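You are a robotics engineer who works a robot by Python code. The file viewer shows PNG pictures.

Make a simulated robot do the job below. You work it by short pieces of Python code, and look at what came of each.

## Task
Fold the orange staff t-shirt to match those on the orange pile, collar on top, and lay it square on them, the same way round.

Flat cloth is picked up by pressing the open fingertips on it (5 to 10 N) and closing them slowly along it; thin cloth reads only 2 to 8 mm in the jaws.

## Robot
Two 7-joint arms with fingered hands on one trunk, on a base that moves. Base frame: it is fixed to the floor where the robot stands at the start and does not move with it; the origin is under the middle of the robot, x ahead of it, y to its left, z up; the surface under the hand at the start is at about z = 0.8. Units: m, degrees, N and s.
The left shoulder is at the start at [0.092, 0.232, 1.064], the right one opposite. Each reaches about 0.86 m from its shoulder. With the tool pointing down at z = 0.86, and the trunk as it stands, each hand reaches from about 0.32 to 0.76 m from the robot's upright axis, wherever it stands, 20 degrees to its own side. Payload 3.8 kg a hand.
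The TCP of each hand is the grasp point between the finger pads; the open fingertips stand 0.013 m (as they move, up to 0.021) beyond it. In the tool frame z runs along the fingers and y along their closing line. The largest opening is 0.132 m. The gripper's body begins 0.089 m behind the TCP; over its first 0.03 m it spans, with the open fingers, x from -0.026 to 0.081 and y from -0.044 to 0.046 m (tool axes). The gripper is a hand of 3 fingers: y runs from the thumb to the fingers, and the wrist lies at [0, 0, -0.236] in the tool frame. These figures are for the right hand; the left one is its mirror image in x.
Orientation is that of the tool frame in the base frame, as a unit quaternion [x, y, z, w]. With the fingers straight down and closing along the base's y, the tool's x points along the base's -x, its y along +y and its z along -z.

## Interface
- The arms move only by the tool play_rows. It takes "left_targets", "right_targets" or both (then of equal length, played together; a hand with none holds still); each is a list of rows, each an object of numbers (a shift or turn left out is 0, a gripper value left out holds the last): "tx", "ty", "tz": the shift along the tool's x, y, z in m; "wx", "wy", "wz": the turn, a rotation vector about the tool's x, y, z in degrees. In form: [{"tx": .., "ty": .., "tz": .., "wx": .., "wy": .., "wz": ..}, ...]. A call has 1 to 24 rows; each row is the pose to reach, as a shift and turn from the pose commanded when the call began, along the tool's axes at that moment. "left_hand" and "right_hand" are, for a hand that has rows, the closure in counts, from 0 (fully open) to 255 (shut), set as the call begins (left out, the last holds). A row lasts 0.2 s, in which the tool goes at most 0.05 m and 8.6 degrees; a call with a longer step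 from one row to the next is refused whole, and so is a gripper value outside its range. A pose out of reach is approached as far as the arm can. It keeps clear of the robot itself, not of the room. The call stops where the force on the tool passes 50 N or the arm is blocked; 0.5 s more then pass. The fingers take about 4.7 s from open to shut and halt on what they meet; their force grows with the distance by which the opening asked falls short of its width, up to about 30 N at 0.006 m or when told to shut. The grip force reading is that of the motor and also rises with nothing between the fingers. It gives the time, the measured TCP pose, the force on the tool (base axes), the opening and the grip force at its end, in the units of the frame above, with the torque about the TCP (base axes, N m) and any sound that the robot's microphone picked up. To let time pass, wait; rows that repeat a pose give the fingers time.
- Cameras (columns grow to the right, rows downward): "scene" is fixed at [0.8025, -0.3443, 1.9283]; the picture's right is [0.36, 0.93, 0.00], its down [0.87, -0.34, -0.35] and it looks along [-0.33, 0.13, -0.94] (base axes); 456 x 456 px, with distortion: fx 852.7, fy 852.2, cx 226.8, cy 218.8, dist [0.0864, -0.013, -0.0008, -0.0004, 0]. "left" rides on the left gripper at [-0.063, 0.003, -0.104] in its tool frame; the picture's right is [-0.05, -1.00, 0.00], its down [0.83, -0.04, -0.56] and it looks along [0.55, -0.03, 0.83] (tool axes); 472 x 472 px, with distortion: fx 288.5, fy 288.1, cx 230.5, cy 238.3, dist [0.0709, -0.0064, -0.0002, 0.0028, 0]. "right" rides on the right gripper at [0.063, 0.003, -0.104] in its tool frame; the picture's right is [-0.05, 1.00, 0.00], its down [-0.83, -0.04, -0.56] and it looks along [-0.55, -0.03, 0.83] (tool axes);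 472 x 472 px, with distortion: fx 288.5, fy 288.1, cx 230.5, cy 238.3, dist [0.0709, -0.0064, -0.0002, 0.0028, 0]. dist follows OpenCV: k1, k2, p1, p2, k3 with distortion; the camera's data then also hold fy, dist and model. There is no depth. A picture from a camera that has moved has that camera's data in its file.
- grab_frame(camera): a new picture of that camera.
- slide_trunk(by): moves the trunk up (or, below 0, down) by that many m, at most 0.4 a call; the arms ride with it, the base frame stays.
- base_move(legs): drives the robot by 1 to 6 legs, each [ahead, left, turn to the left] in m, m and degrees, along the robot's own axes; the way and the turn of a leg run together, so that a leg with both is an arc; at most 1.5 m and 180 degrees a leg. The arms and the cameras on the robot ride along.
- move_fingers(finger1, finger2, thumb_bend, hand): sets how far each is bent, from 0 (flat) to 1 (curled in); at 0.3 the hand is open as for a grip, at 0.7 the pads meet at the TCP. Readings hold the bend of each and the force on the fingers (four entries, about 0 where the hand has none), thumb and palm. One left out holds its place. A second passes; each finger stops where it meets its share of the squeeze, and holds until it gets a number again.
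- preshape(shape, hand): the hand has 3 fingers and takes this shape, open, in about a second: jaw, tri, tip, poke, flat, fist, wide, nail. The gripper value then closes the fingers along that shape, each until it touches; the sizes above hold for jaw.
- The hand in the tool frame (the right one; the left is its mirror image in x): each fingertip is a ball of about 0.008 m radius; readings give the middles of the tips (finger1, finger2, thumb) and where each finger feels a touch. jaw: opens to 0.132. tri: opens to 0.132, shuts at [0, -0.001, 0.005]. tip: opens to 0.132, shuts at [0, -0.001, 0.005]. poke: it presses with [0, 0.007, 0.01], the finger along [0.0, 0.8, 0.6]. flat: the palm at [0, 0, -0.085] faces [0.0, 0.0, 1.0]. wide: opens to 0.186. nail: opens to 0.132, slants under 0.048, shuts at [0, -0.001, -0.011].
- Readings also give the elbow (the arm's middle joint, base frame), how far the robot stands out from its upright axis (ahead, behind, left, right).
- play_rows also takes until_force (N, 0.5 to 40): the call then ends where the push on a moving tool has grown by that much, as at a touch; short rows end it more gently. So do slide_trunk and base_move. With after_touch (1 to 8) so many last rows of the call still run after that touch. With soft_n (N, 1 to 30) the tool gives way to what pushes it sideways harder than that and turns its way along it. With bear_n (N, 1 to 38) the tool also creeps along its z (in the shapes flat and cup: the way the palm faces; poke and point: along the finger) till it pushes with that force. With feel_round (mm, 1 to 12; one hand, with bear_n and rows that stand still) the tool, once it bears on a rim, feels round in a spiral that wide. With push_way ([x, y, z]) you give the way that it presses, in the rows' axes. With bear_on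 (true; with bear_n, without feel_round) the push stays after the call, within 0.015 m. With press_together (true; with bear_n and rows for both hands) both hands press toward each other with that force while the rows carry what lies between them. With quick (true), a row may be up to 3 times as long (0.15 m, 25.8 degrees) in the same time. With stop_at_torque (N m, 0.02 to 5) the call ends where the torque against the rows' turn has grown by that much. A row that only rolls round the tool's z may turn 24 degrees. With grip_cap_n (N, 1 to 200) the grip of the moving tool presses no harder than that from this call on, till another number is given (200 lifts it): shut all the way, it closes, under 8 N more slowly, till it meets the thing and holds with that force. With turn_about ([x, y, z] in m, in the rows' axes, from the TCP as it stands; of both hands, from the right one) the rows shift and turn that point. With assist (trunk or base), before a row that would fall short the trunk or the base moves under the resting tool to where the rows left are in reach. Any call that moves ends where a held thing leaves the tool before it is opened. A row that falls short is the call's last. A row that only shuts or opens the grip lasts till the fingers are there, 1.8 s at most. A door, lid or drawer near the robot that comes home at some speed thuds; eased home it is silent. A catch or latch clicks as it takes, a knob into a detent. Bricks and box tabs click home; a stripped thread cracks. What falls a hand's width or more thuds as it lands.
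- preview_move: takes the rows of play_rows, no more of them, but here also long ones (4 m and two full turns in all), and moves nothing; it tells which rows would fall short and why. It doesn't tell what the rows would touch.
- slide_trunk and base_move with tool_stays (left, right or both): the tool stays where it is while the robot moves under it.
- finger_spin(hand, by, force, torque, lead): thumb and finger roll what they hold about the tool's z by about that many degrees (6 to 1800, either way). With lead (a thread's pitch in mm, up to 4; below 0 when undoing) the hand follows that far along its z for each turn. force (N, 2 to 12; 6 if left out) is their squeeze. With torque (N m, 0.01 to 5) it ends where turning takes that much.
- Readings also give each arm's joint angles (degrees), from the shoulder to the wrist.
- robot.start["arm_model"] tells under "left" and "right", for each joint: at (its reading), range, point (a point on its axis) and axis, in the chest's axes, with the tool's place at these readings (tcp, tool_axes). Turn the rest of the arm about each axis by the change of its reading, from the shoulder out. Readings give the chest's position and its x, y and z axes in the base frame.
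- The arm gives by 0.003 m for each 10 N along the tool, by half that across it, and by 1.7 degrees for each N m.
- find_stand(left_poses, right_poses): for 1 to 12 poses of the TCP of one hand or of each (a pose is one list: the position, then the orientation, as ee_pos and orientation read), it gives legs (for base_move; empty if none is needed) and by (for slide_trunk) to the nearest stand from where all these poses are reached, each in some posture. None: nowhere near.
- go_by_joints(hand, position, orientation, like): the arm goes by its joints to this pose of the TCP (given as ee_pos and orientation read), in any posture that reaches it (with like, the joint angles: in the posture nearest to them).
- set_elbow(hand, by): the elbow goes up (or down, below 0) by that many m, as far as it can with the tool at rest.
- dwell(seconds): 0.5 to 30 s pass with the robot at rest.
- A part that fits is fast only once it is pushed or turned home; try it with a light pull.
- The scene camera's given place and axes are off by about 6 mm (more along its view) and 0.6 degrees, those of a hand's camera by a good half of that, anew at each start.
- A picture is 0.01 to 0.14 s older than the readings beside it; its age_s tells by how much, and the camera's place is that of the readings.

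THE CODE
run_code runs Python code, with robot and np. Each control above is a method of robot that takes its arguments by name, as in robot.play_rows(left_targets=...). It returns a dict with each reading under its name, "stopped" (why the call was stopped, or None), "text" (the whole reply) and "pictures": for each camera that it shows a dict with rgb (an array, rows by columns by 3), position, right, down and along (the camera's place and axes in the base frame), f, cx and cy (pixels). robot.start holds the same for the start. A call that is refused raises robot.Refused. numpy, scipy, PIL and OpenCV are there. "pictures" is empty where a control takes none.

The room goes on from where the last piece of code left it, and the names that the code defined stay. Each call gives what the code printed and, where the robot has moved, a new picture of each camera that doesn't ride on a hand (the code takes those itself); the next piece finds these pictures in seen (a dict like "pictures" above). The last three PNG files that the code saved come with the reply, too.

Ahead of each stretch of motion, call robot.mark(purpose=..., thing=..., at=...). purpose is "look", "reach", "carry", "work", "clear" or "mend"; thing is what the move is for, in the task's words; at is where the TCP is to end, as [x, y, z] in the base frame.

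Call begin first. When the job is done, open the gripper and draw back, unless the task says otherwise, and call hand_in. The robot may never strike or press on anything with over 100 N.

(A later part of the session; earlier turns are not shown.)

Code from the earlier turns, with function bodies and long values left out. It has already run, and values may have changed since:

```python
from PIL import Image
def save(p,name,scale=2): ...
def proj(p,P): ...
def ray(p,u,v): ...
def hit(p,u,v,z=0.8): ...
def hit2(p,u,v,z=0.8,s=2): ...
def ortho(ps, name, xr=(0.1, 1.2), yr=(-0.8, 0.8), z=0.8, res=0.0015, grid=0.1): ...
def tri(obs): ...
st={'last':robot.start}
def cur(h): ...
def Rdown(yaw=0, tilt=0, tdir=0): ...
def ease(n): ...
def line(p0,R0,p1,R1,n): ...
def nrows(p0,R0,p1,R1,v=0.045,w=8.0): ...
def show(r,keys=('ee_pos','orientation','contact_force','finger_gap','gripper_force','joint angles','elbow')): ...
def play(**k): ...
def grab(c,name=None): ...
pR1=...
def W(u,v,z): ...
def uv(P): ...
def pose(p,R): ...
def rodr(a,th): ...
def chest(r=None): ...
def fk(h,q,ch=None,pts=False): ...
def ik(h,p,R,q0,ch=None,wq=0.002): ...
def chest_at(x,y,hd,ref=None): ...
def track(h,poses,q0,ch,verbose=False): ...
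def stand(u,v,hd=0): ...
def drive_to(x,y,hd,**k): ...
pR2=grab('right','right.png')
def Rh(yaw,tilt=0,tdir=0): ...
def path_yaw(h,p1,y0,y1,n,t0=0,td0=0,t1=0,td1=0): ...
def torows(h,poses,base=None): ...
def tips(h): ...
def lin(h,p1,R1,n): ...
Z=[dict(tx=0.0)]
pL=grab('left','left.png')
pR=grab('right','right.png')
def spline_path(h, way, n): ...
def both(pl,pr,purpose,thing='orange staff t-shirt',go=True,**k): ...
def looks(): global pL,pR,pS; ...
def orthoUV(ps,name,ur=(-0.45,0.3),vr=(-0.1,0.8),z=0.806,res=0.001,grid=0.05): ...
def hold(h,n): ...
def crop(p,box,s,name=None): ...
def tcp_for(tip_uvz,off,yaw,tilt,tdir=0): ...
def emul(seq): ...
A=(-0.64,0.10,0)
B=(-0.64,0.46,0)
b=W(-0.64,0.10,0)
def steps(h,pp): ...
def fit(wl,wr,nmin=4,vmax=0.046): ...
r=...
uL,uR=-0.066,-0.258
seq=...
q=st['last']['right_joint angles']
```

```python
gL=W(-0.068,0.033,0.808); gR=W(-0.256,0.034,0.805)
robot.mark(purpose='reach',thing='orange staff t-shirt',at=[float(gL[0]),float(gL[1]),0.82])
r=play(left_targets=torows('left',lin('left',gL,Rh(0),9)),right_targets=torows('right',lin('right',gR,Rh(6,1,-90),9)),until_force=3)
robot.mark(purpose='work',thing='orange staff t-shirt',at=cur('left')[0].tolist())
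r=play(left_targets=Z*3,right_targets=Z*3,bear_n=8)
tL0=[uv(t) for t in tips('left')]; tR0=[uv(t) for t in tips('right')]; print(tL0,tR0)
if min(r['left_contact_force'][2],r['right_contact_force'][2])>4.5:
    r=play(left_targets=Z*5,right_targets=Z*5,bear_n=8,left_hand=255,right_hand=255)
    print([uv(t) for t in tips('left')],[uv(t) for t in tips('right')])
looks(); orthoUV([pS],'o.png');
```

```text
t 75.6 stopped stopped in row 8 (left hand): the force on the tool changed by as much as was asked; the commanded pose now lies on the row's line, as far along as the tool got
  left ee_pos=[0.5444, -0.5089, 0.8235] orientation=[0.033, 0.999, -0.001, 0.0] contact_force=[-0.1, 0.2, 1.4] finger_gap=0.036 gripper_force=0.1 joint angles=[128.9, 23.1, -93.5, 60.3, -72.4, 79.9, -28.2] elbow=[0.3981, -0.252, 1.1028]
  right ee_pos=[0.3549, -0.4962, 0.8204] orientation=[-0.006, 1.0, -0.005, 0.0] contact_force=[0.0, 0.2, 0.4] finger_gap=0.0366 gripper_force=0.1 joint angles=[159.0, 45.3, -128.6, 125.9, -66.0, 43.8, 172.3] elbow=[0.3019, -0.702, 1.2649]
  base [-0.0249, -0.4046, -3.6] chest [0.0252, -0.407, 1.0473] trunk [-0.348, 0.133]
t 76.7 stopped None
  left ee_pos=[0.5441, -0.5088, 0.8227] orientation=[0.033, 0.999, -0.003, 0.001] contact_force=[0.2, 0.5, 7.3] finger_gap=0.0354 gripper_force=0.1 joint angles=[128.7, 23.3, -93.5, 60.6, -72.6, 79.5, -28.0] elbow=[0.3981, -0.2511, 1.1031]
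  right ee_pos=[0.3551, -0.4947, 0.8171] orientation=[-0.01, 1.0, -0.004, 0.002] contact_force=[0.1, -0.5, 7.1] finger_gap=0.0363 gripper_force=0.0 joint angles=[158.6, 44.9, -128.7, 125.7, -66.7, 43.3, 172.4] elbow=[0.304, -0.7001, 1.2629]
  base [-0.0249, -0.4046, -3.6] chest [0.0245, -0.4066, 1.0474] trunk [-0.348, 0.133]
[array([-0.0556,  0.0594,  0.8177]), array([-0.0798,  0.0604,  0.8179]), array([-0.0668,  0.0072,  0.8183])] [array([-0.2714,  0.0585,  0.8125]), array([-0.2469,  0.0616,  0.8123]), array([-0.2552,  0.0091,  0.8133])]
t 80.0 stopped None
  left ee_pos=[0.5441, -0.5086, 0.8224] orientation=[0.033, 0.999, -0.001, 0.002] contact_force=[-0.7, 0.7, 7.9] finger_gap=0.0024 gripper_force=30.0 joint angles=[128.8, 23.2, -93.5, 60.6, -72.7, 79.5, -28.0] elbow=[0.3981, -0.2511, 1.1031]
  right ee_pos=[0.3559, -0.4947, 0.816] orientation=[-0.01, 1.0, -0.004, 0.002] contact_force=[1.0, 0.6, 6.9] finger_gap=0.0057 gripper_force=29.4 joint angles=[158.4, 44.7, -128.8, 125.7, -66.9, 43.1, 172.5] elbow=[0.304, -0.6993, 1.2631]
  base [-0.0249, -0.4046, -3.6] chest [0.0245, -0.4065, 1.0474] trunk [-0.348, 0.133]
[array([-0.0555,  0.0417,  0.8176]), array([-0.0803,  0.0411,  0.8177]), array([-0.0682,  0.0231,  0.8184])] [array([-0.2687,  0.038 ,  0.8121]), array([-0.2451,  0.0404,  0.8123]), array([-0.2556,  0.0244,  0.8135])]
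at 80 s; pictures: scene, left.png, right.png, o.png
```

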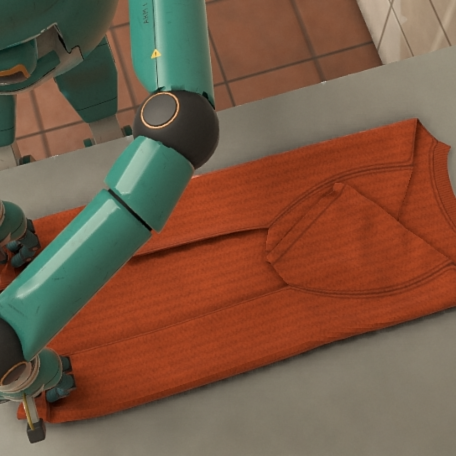

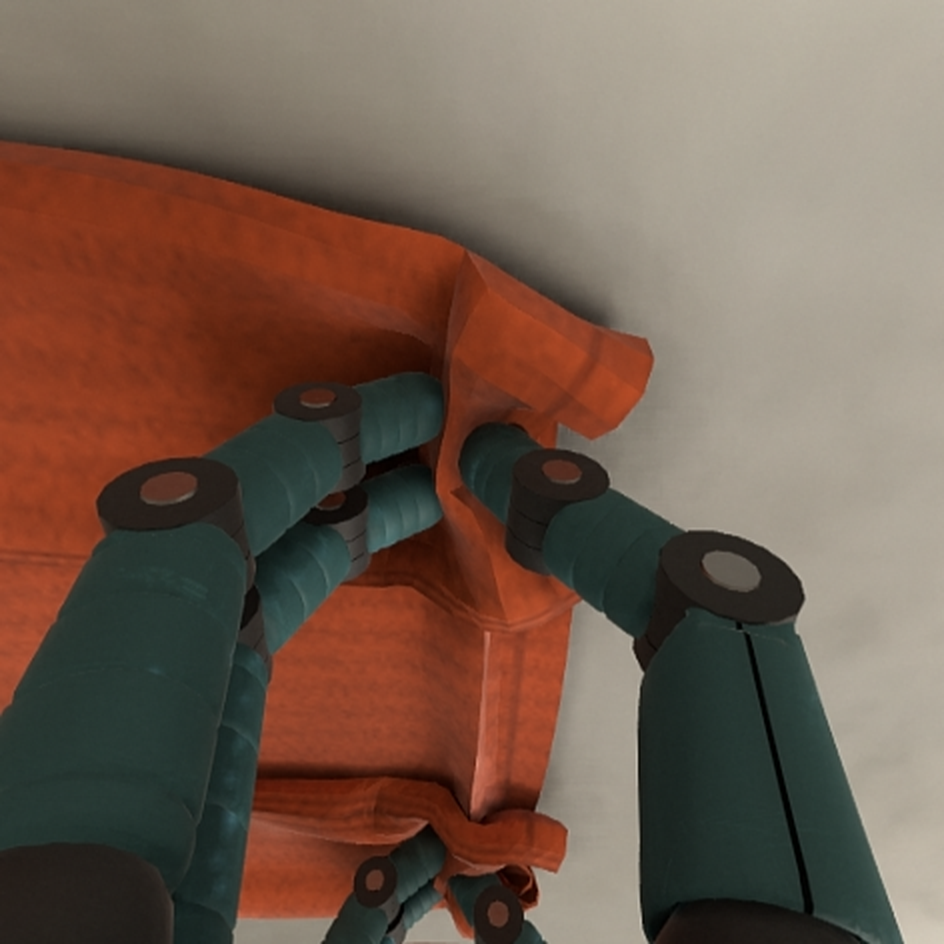

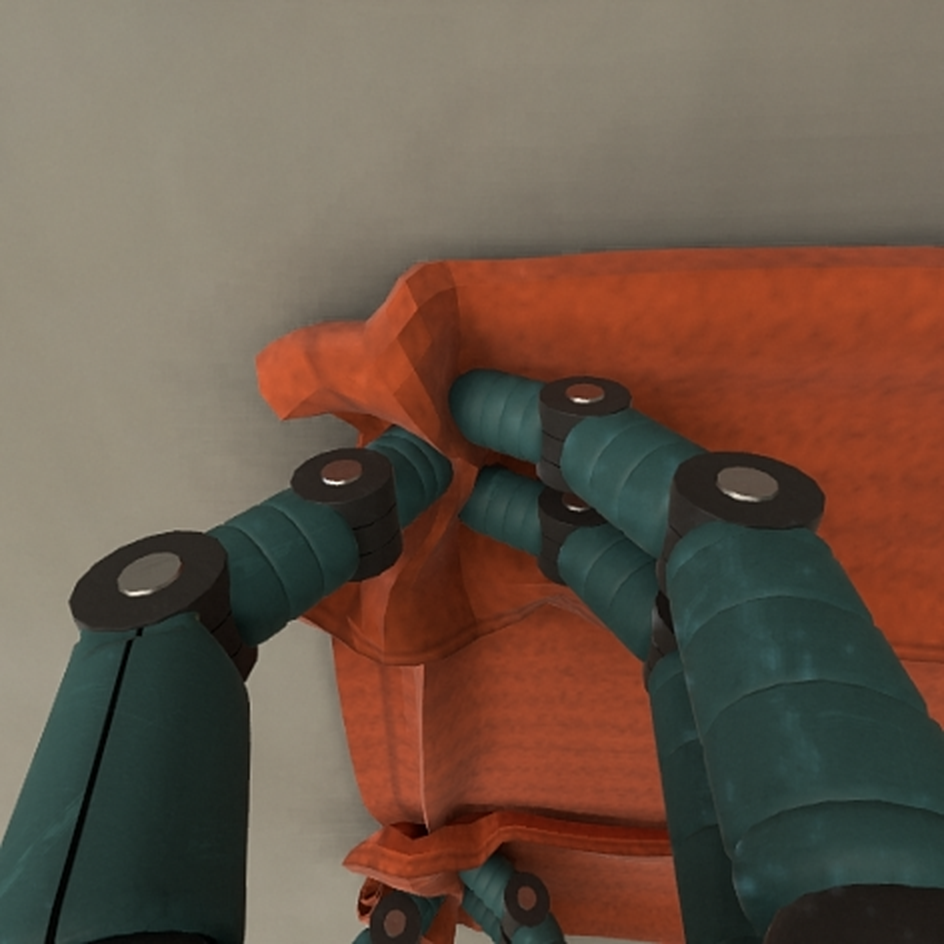

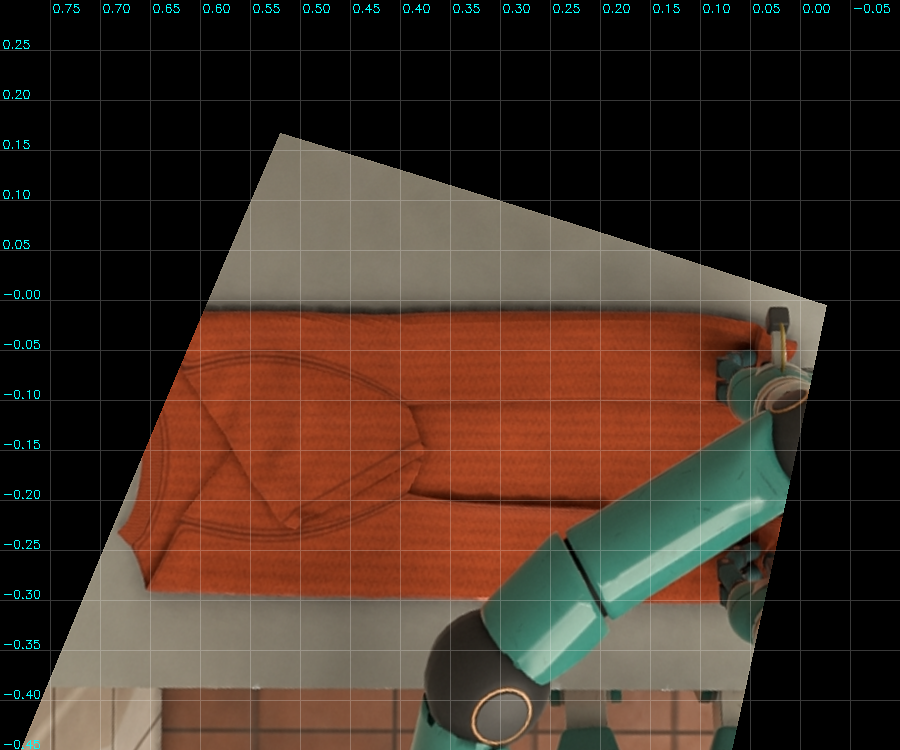

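```python
pl,pr=fit([(-0.067,0.05,0.865,0,0),(-0.066,0.10,0.935,0,3,-90),(-0.065,0.16,0.985,0,6,-90)],[(-0.256,0.05,0.86,6,0),(-0.256,0.10,0.93,6,3,-90),(-0.255,0.16,0.98,6,6,-90)],10)
r=both(pl,pr,'work')
if r: looks()
```

```text
rows 10 [(np.float64(0.027979704233030152), np.float64(1.0564020635189713)), (np.float64(0.02851567549549032), np.float64(1.0691410947088564))]
t 82.3 stopped None
  left ee_pos=[0.5556, -0.3831, 0.9808] orientation=[0.034, 0.998, -0.05, -0.006] contact_force=[-0.5, -0.2, -0.3] finger_gap=0.0024 gripper_force=29.8 joint angles=[136.4, 48.6, -85.6, 74.0, -65.6, 90.8, -35.1] elbow=[0.382, -0.1221, 1.1781]
  right ee_pos=[0.3666, -0.3702, 0.9765] orientation=[-0.018, 0.998, -0.055, -0.005] contact_force=[0.0, 0.5, -0.3] finger_gap=0.0054 gripper_force=30.0 joint angles=[166.1, 32.1, -108.1, 96.9, -42.7, 74.9, 164.0] elbow=[0.2791, -0.616, 1.299]
  base [-0.0249, -0.4046, -3.6] chest [0.025, -0.4068, 1.0482] trunk [-0.348, 0.133]
at 84 s; pictures: scene, left.png, right.png
```

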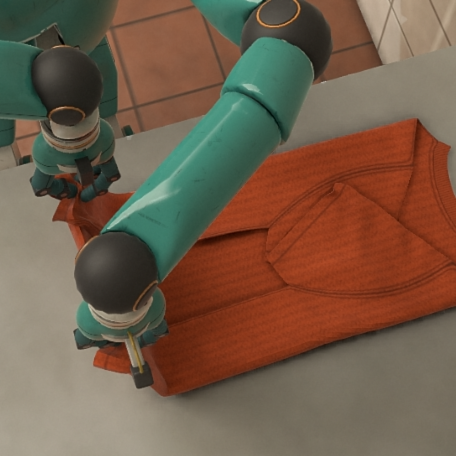

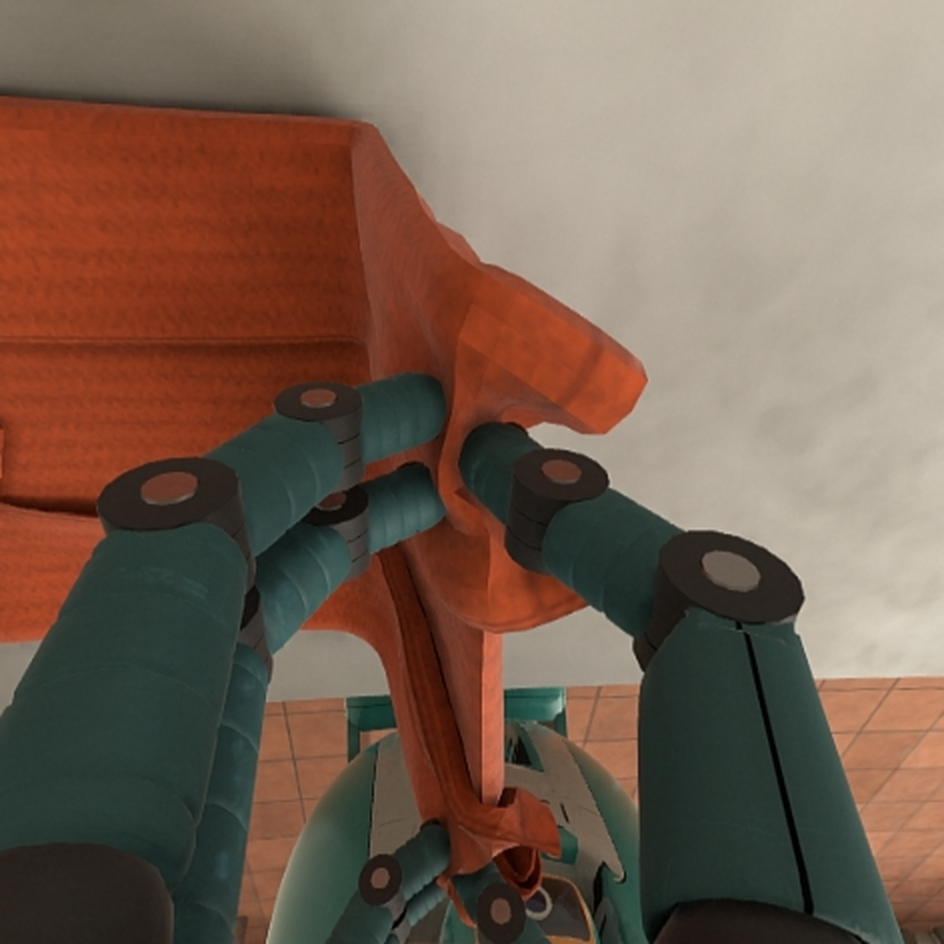

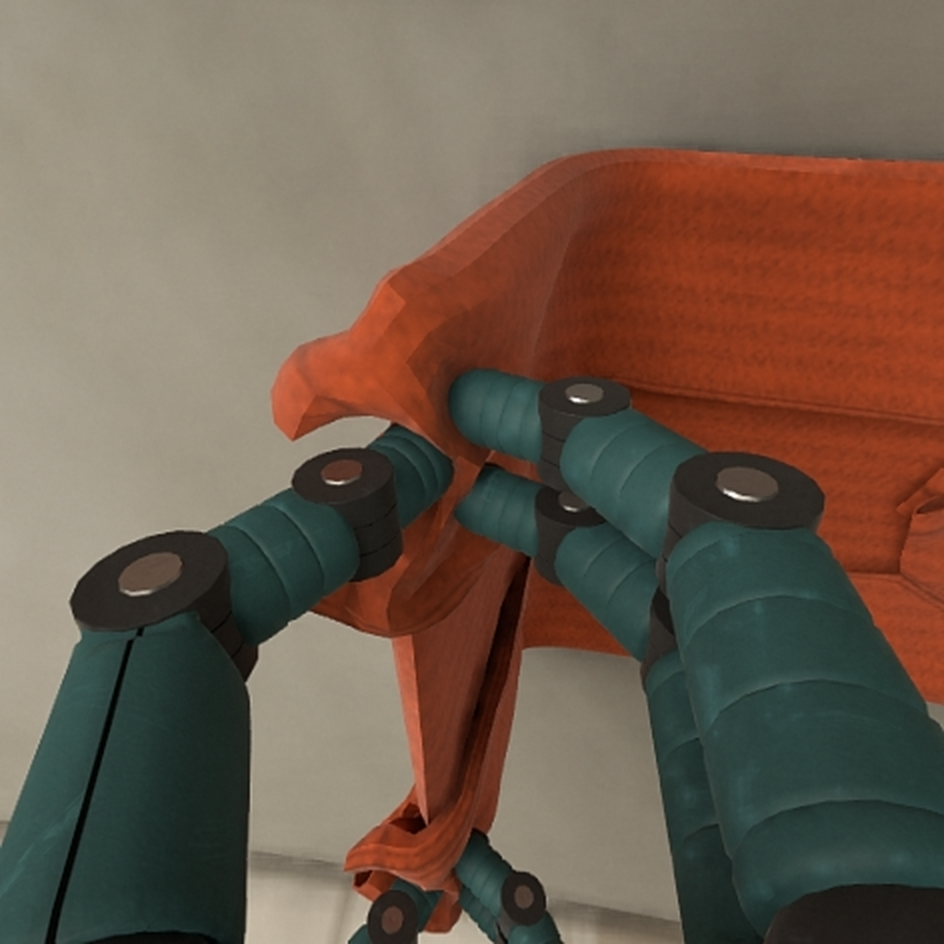

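```python
b=W(-0.635,0.43,0)
robot.mark(purpose='work',thing='orange staff t-shirt',at=W(-0.055,0.61,0.85).tolist())
r=drive_to(b[0],b[1],-3.6)
print(uv(cur('left')[0]),uv(cur('right')[0]))
if r['stopped'] is None:
    pl,pr=fit([(-0.056,0.555,0.93,0,16,-90),(-0.054,0.605,0.853,0,25,-90)],[(-0.245,0.555,0.925,6,16,-90),(-0.243,0.605,0.848,6,25,-90)],9)
    r=both(pl,pr,'work')
    looks(); orthoUV([pS],'o.png',z=0.81);
```

```text
t 88.3 stopped None
  left ee_pos=[0.5832, -0.054, 0.9803] orientation=[0.034, 0.998, -0.051, -0.002] contact_force=[-0.4, -0.3, -0.5] finger_gap=0.0024 gripper_force=30.1 joint angles=[136.4, 48.9, -85.6, 74.8, -65.9, 90.3, -34.7] elbow=[0.4091, 0.2089, 1.1781]
  right ee_pos=[0.394, -0.042, 0.9762] orientation=[-0.019, 0.998, -0.055, -0.005] contact_force=[0.2, 0.3, -0.1] finger_gap=0.0054 gripper_force=29.9 joint angles=[166.1, 32.1, -108.1, 97.1, -42.7, 74.8, 164.1] elbow=[0.3069, -0.287, 1.299]
  base [0.0069, -0.0747, -3.3] chest [0.0529, -0.0784, 1.0484] trunk [-0.349, 0.132]
[-0.0588  0.4903  0.9803] [-0.2484  0.4897  0.9762]
rows 9 [(np.float64(0.026400175453136186), np.float64(3.1175076601599025)), (np.float64(0.026365550278463715), np.float64(2.9685315578382943))]
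t 92.0 stopped stopped in row 9 (left hand): the arm was blocked; the commanded pose is now the measured one
  left ee_pos=[0.594, 0.0419, 0.8581] orientation=[0.034, 0.976, -0.214, -0.007] contact_force=[-0.1, -0.2, -0.2] finger_gap=0.0027 gripper_force=30.2 joint angles=[114.3, 69.8, -81.9, 88.2, -62.4, 68.3, -51.6] elbow=[0.377, 0.3379, 1.097]
  right ee_pos=[0.4073, 0.0708, 0.8514] orientation=[-0.017, 0.977, -0.212, -0.02] contact_force=[-0.4, 1.2, -0.1] finger_gap=0.0054 gripper_force=30.5 joint angles=[152.2, -8.9, -113.8, 51.5, -43.5, 92.1, 160.5] elbow=[0.3069, -0.0951, 1.1551]
  base [0.0072, -0.0747, -3.4] chest [0.0532, -0.0782, 1.048] trunk [-0.349, 0.133]
at 94 s; hardest press of base, trunk or arm so far: 37 N; pictures: scene, left.png, right.png, o.png
```

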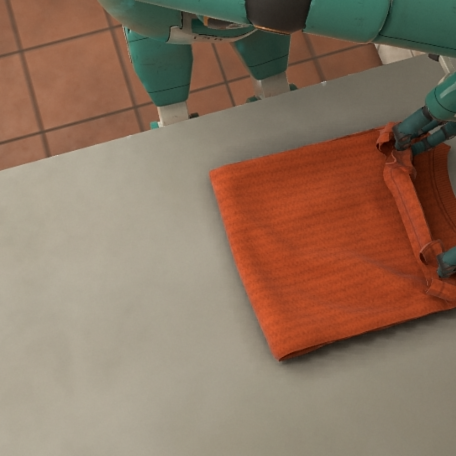

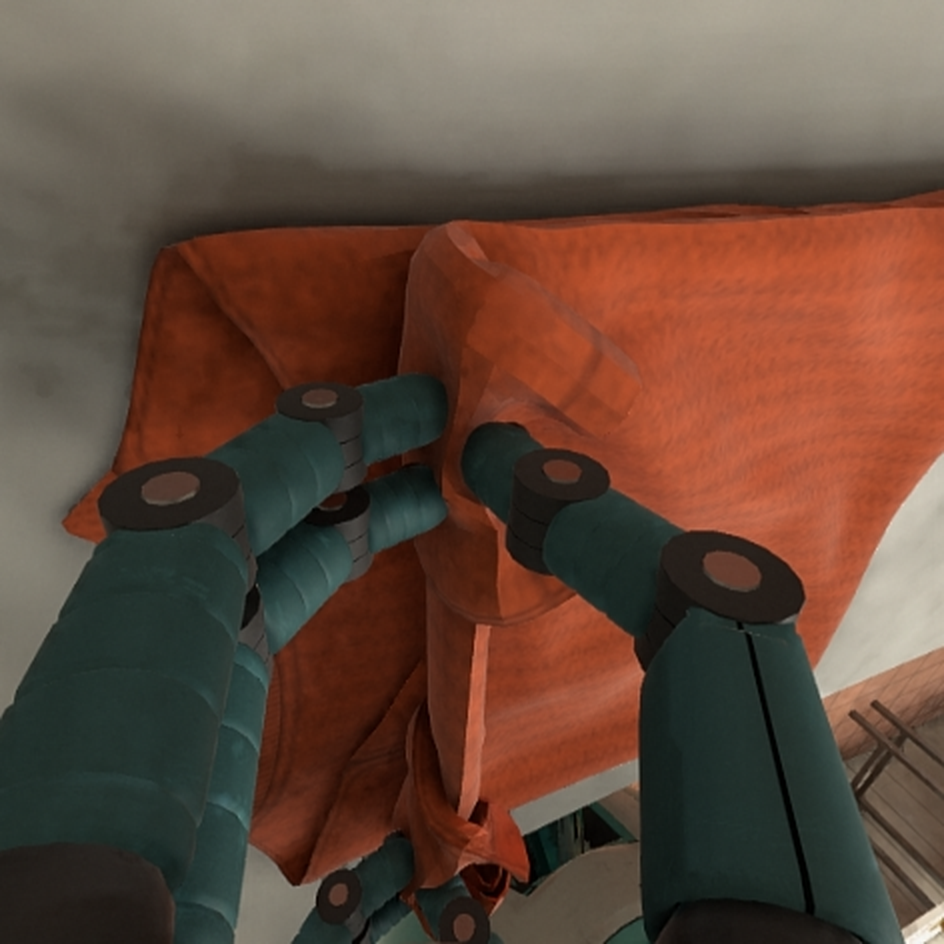

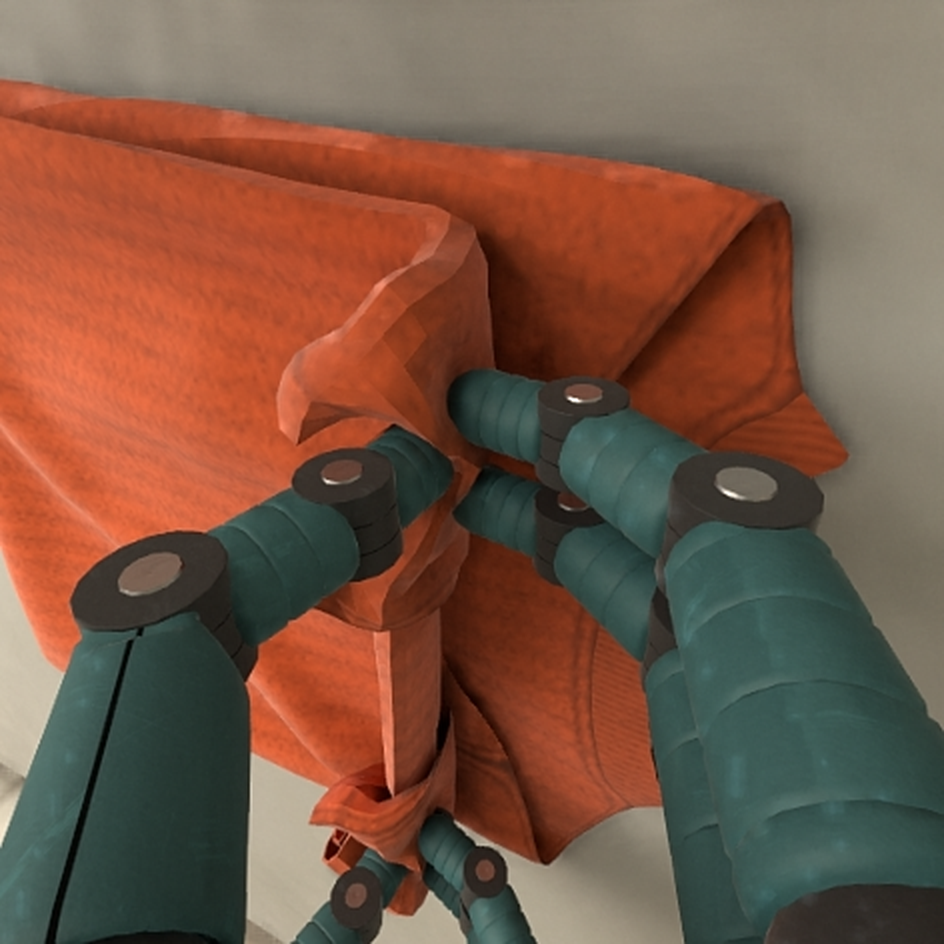

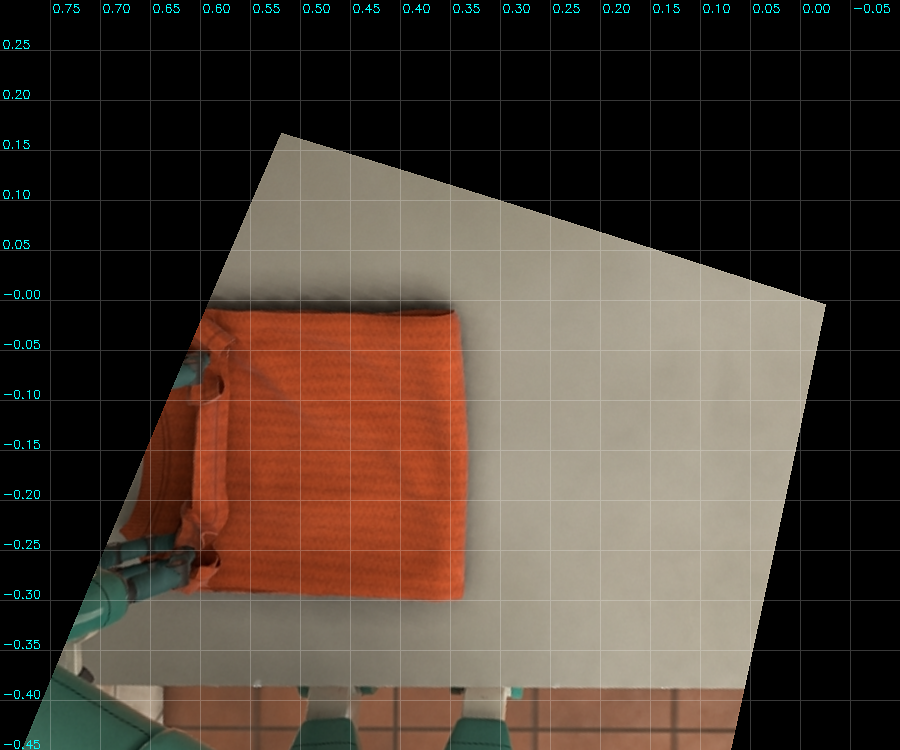

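```python
def elbow_check(pl,h='left'):
    q=np.array(st['last'][h+'_joint angles'],float); ys=[]
    for p,R in pl:
        q,e,a=ik(h,np.array(p),R,q); ys.append(round(float(fk(h,q,None,True)[2][3][1]),3))
    print('elbow y',ys); return ys
print(uv(cur('left')[0]),uv(cur('right')[0]))
tL=[0,-0.029,0.0048]; tR=[0,-0.029,0.004]
a=uv(cur('left')[0]); c=uv(cur('right')[0])
pl=[(W(a[0],a[1]+0.003*k,a[2]-0.001*k),Rh(0,25-4*k,-90)) for k in(1,2,3)]
pr=[(W(c[0],c[1],c[2]),Rh(6,25-4*k,-90)) for k in(1,2,3)]
def cont(h,pre,way,n):
    sv=st['last']; f=dict(sv); f[h+'_ee_pos']=list(pre[-1][0]); f[h+'_orientation']=list(pre[-1][1].as_quat()); st['last']=f
    try: return pre+spline_path(h,way,n)
    finally: st['last']=sv
pl=cont('left',pl,[tcp_for((-0.056,0.565,0.872),tL,0,4,90),tcp_for((-0.06,0.535,0.862),tL,0,17,90),tcp_for((-0.062,0.535,0.836),tL,0,22,90)],10)
pr=cont('right',pr,[tcp_for((-0.243,0.572,0.868),tR,6,4,90),tcp_for((-0.243,0.54,0.858),tR,6,17,90),tcp_for((-0.243,0.54,0.831),tR,6,22,90)],10)
ys=elbow_check(pl); print(steps('left',pl),steps('right',pr))
if max(ys)<0.335:
    r=both(pl,pr,'work',left_hand=178,right_hand=178)
    if r: looks(); orthoUV([pS],'o.png',z=0.815); print([uv(t) for t in tips('left')],[uv(t) for t in tips('right')])
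```

```text
[-0.0544  0.5867  0.8581] [-0.2426  0.6031  0.8514]
elbow y [0.331, 0.324, 0.315, 0.312, 0.303, 0.287, 0.268, 0.248, 0.221, 0.198, 0.187, 0.181, 0.178]
(np.float64(0.015396350281733608), np.float64(5.897872308833114)) (np.float64(0.015965990165326082), np.float64(6.049465260772213))
t 97.3 stopped None
  left ee_pos=[0.5849, 0.0157, 0.8515] orientation=[0.031, 0.981, 0.191, 0.008] contact_force=[-0.4, 0.7, 0.3] finger_gap=0.0417 gripper_force=0.0 joint angles=[130.5, 41.8, -98.5, 79.2, -81.7, 95.0, -28.4] elbow=[0.4278, 0.1779, 1.1352]
  right ee_pos=[0.4011, 0.033, 0.8452] orientation=[-0.018, 0.981, 0.19, 0.019] contact_force=[-0.6, -0.5, 0.6] finger_gap=0.0402 gripper_force=0.1 joint angles=[155.7, 30.1, -117.4, 110.2, -57.9, 27.1, 173.3] elbow=[0.3501, -0.288, 1.2469]
  base [0.007, -0.075, -3.4] chest [0.0534, -0.0785, 1.0479] trunk [-0.349, 0.133]
[array([-0.0492,  0.5874,  0.8571]), array([-0.0745,  0.5878,  0.8574]), array([-0.061 ,  0.5343,  0.8371])] [array([-0.2617,  0.5913,  0.8504]), array([-0.2373,  0.594 ,  0.8517]), array([-0.2426,  0.5403,  0.8306])]
at 99 s; hardest press of base, trunk or arm so far: 37 N; pictures: scene, left.png, right.png, o.png
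```

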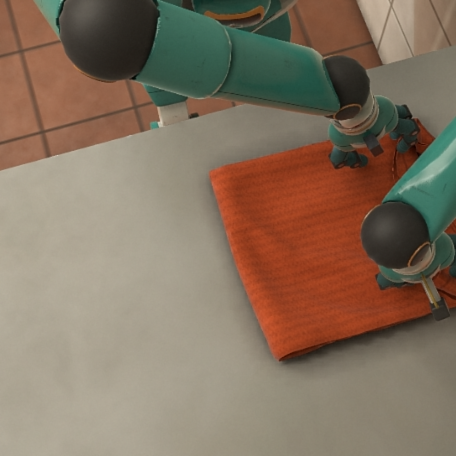

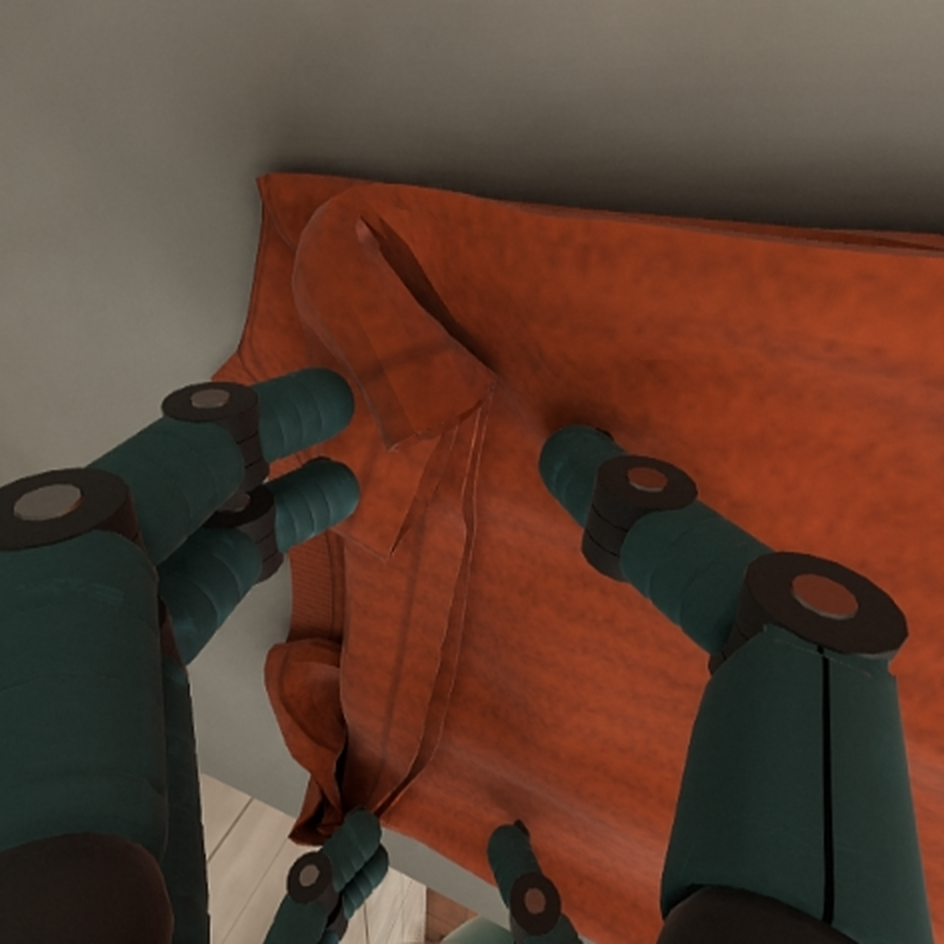

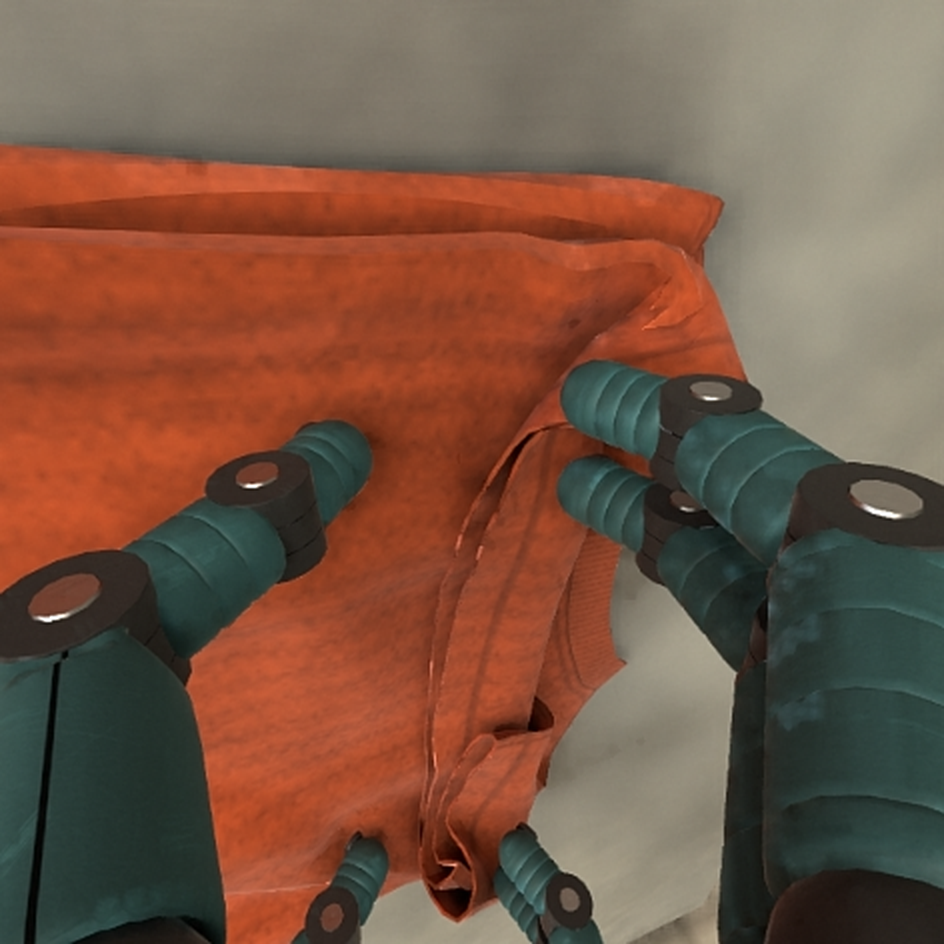

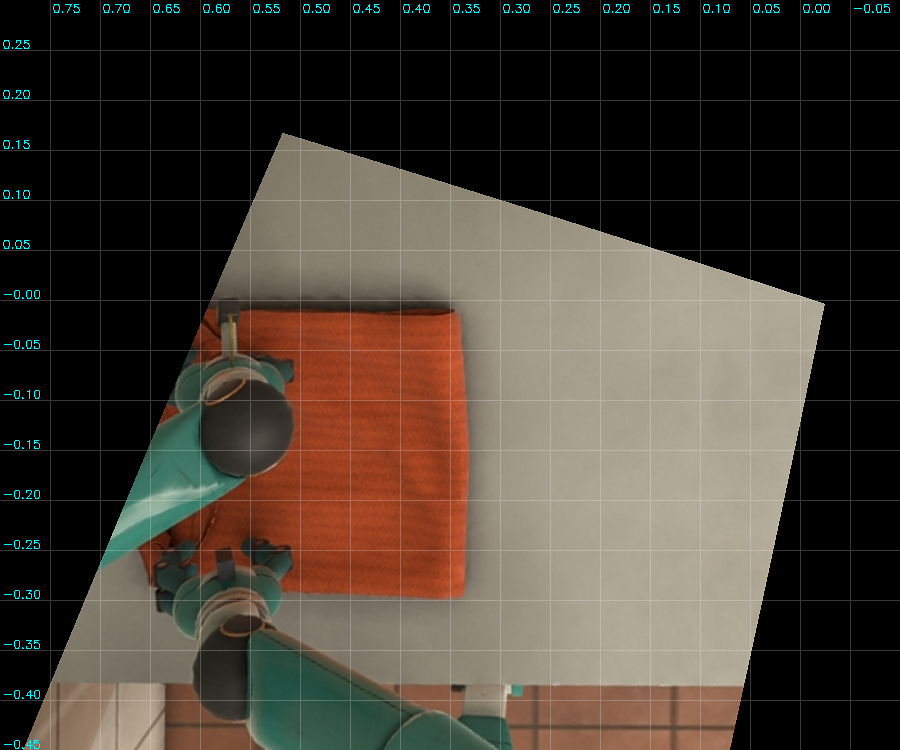

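```python
pl=spline_path('left',[tcp_for((-0.06,0.58,0.835),tL,0,25,90),tcp_for((-0.058,0.655,0.832),tL,0,30,90),tcp_for((-0.058,0.672,0.85),tL,0,32,90),tcp_for((-0.06,0.64,0.90),tL,0,26,90),(-0.062,0.52,0.92,0,10,90)],20)
pr=spline_path('right',[tcp_for((-0.243,0.585,0.829),tR,8,23,90),tcp_for((-0.243,0.66,0.827),tR,10,25,90),tcp_for((-0.243,0.677,0.845),tR,10,25,90),tcp_for((-0.245,0.645,0.895),tR,10,20,90),(-0.25,0.52,0.915,10,8,90)],20)
ys=elbow_check(pl); print(steps('left',pl),steps('right',pr))
if max(ys)<0.295:
    r=both(pl,pr,'work')
    if r: looks(); orthoUV([pS],'o.png',z=0.815)
```

```text
elbow y [0.179, 0.183, 0.19, 0.2, 0.212, 0.226, 0.238, 0.248, 0.252, 0.252, 0.248, 0.244, 0.238, 0.23, 0.22, 0.21, 0.2, 0.193, 0.188, 0.186]
(np.float64(0.026851477152703748), np.float64(2.46554071170201)) (np.float64(0.026596813910853157), np.float64(1.9731121579036712))
t 107.8 stopped None
  left ee_pos=[0.582, -0.024, 0.9197] orientation=[0.033, 0.996, 0.089, 0.001] contact_force=[-0.3, 0.6, -0.1] finger_gap=0.0417 gripper_force=0.0 joint angles=[135.0, 44.4, -92.2, 77.0, -73.9, 94.6, -31.2] elbow=[0.418, 0.1861, 1.164]
  right ee_pos=[0.3948, -0.0117, 0.9153] orientation=[-0.053, 0.996, 0.07, 0.004] contact_force=[0.0, -0.1, 0.3] finger_gap=0.0402 gripper_force=0.2 joint angles=[160.7, 34.8, -110.0, 106.3, -48.6, 53.2, 163.9] elbow=[0.3292, -0.308, 1.276]
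  base [0.007, -0.075, -3.4] chest [0.0534, -0.0785, 1.0479] trunk [-0.349, 0.133]
at 108 s; hardest press of base, trunk or arm so far: 37 N; pictures: scene, left.png, right.png, o.png
```

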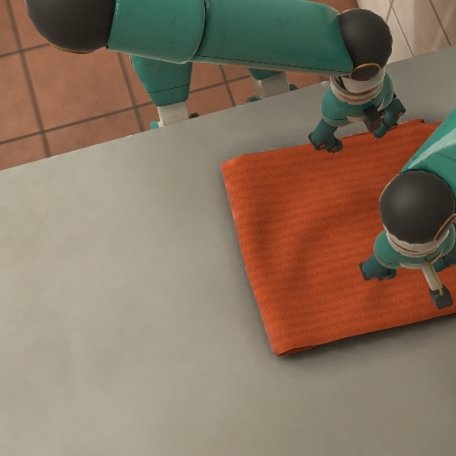

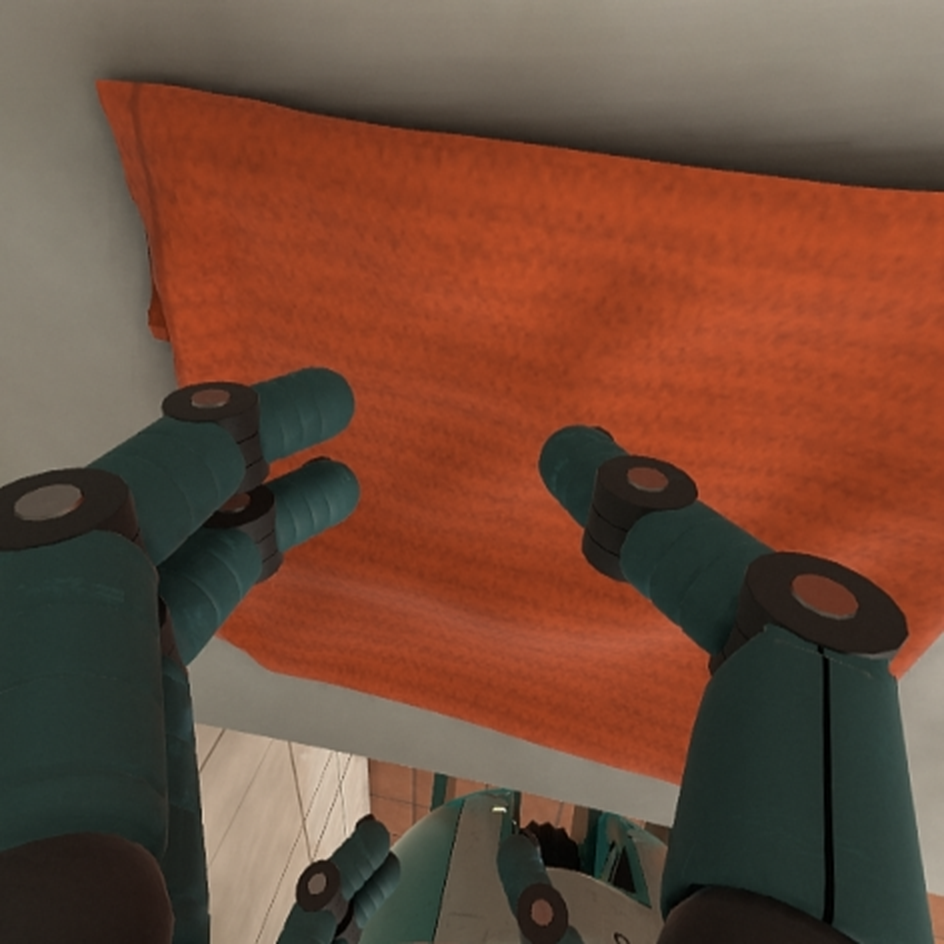

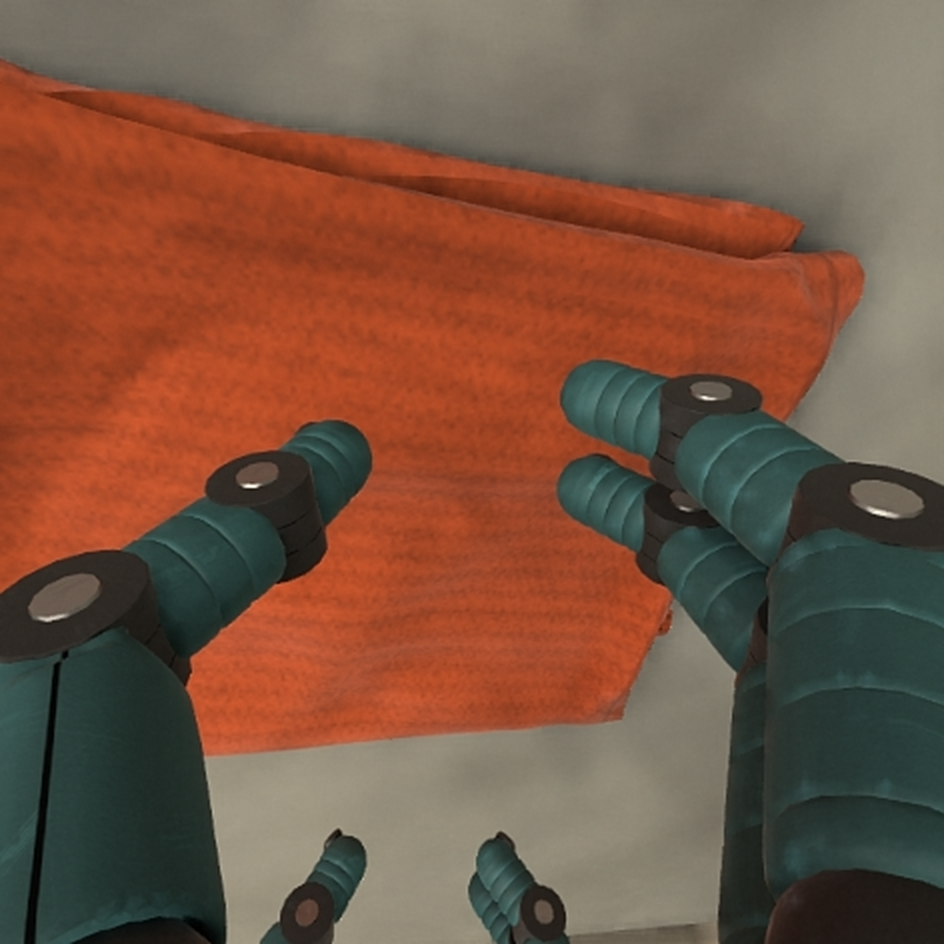

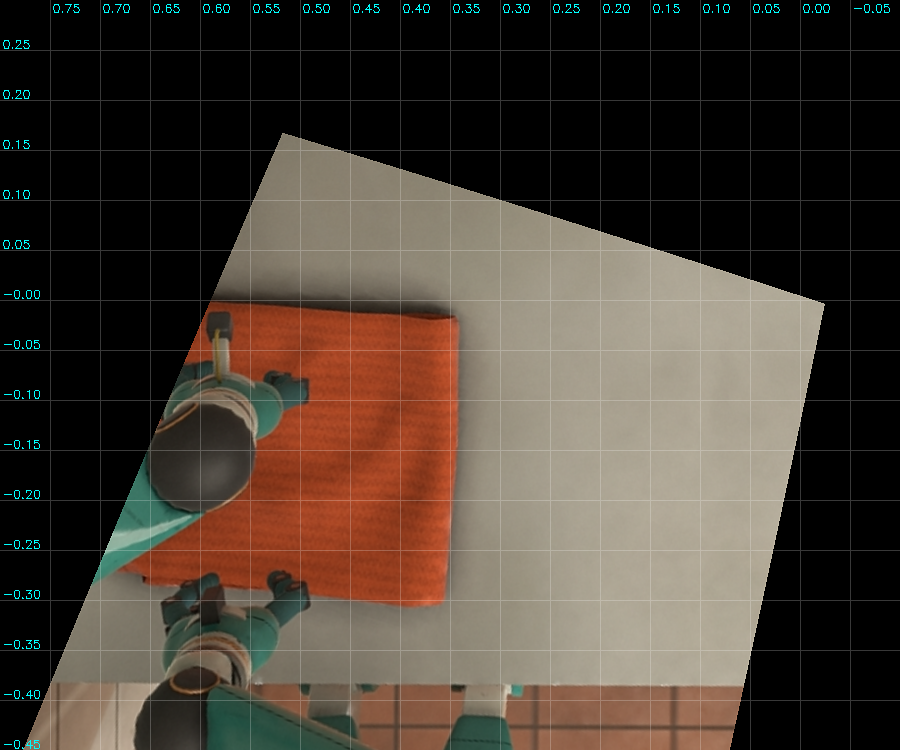

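```python
print('L: far hem corner',uv(hit2(pL,97,81,0.82)),'collar tip',uv(hit2(pL,150,333,0.808)),'near hem corner',uv(hit2(pL,268,670,.82)),'far edge',uv(hit2(pL,930,191,.82)))
print('R: near shoulder',uv(hit2(pR,803,224,0.807)),'near hem',uv(hit2(pR,862,265,.818)),'far hem',uv(hit2(pR,622,718,.818)),'collar tip',uv(hit2(pR,671,625,.805)),'near edge',uv(hit2(pR,5,62,.812)))
print('scene fold corners',uv(hit(pS,221,163,0.815)),uv(hit(pS,277,355,0.815)))
o1=orthoUV([pL],None,ur=(-0.35,0.05),vr=(0.3,0.75),z=0.82); o2=orthoUV([pR],None,ur=(-0.35,0.05),vr=(0.3,0.75),z=0.815)
Image.fromarray(np.hstack([o1,o2])).save('o.png')
orthoUV([pR1],'o2.png',ur=(-0.2,0.3),vr=(-0.8,-0.3),z=0.848,res=0.0006,grid=0.05);
orthoUV([pR2],'o3.png',ur=(-0.2,0.3),vr=(-0.8,-0.3),z=0.848,res=0.0006,grid=0.05);
```

```text
L: far hem corner [-0.0075  0.6573  0.82  ] collar tip [-0.0936  0.6729  0.808 ] near hem corner [-0.2916  0.643   0.82  ] far edge [-0.0205  0.4108  0.82  ]
R: near shoulder [-0.2843  0.6556  0.807 ] near hem [-0.2741  0.6764  0.818 ] far hem [-0.0032  0.6635  0.818 ] collar tip [-0.0706  0.6798  0.805 ] near edge [-0.3001  0.4083  0.812 ]
scene fold corners [-0.3028  0.3583  0.815 ] [-0.0169  0.3461  0.815 ]
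at 108 s; hardest press of base, trunk or arm so far: 37 N; pictures: o.png, o2.png, o3.png
```

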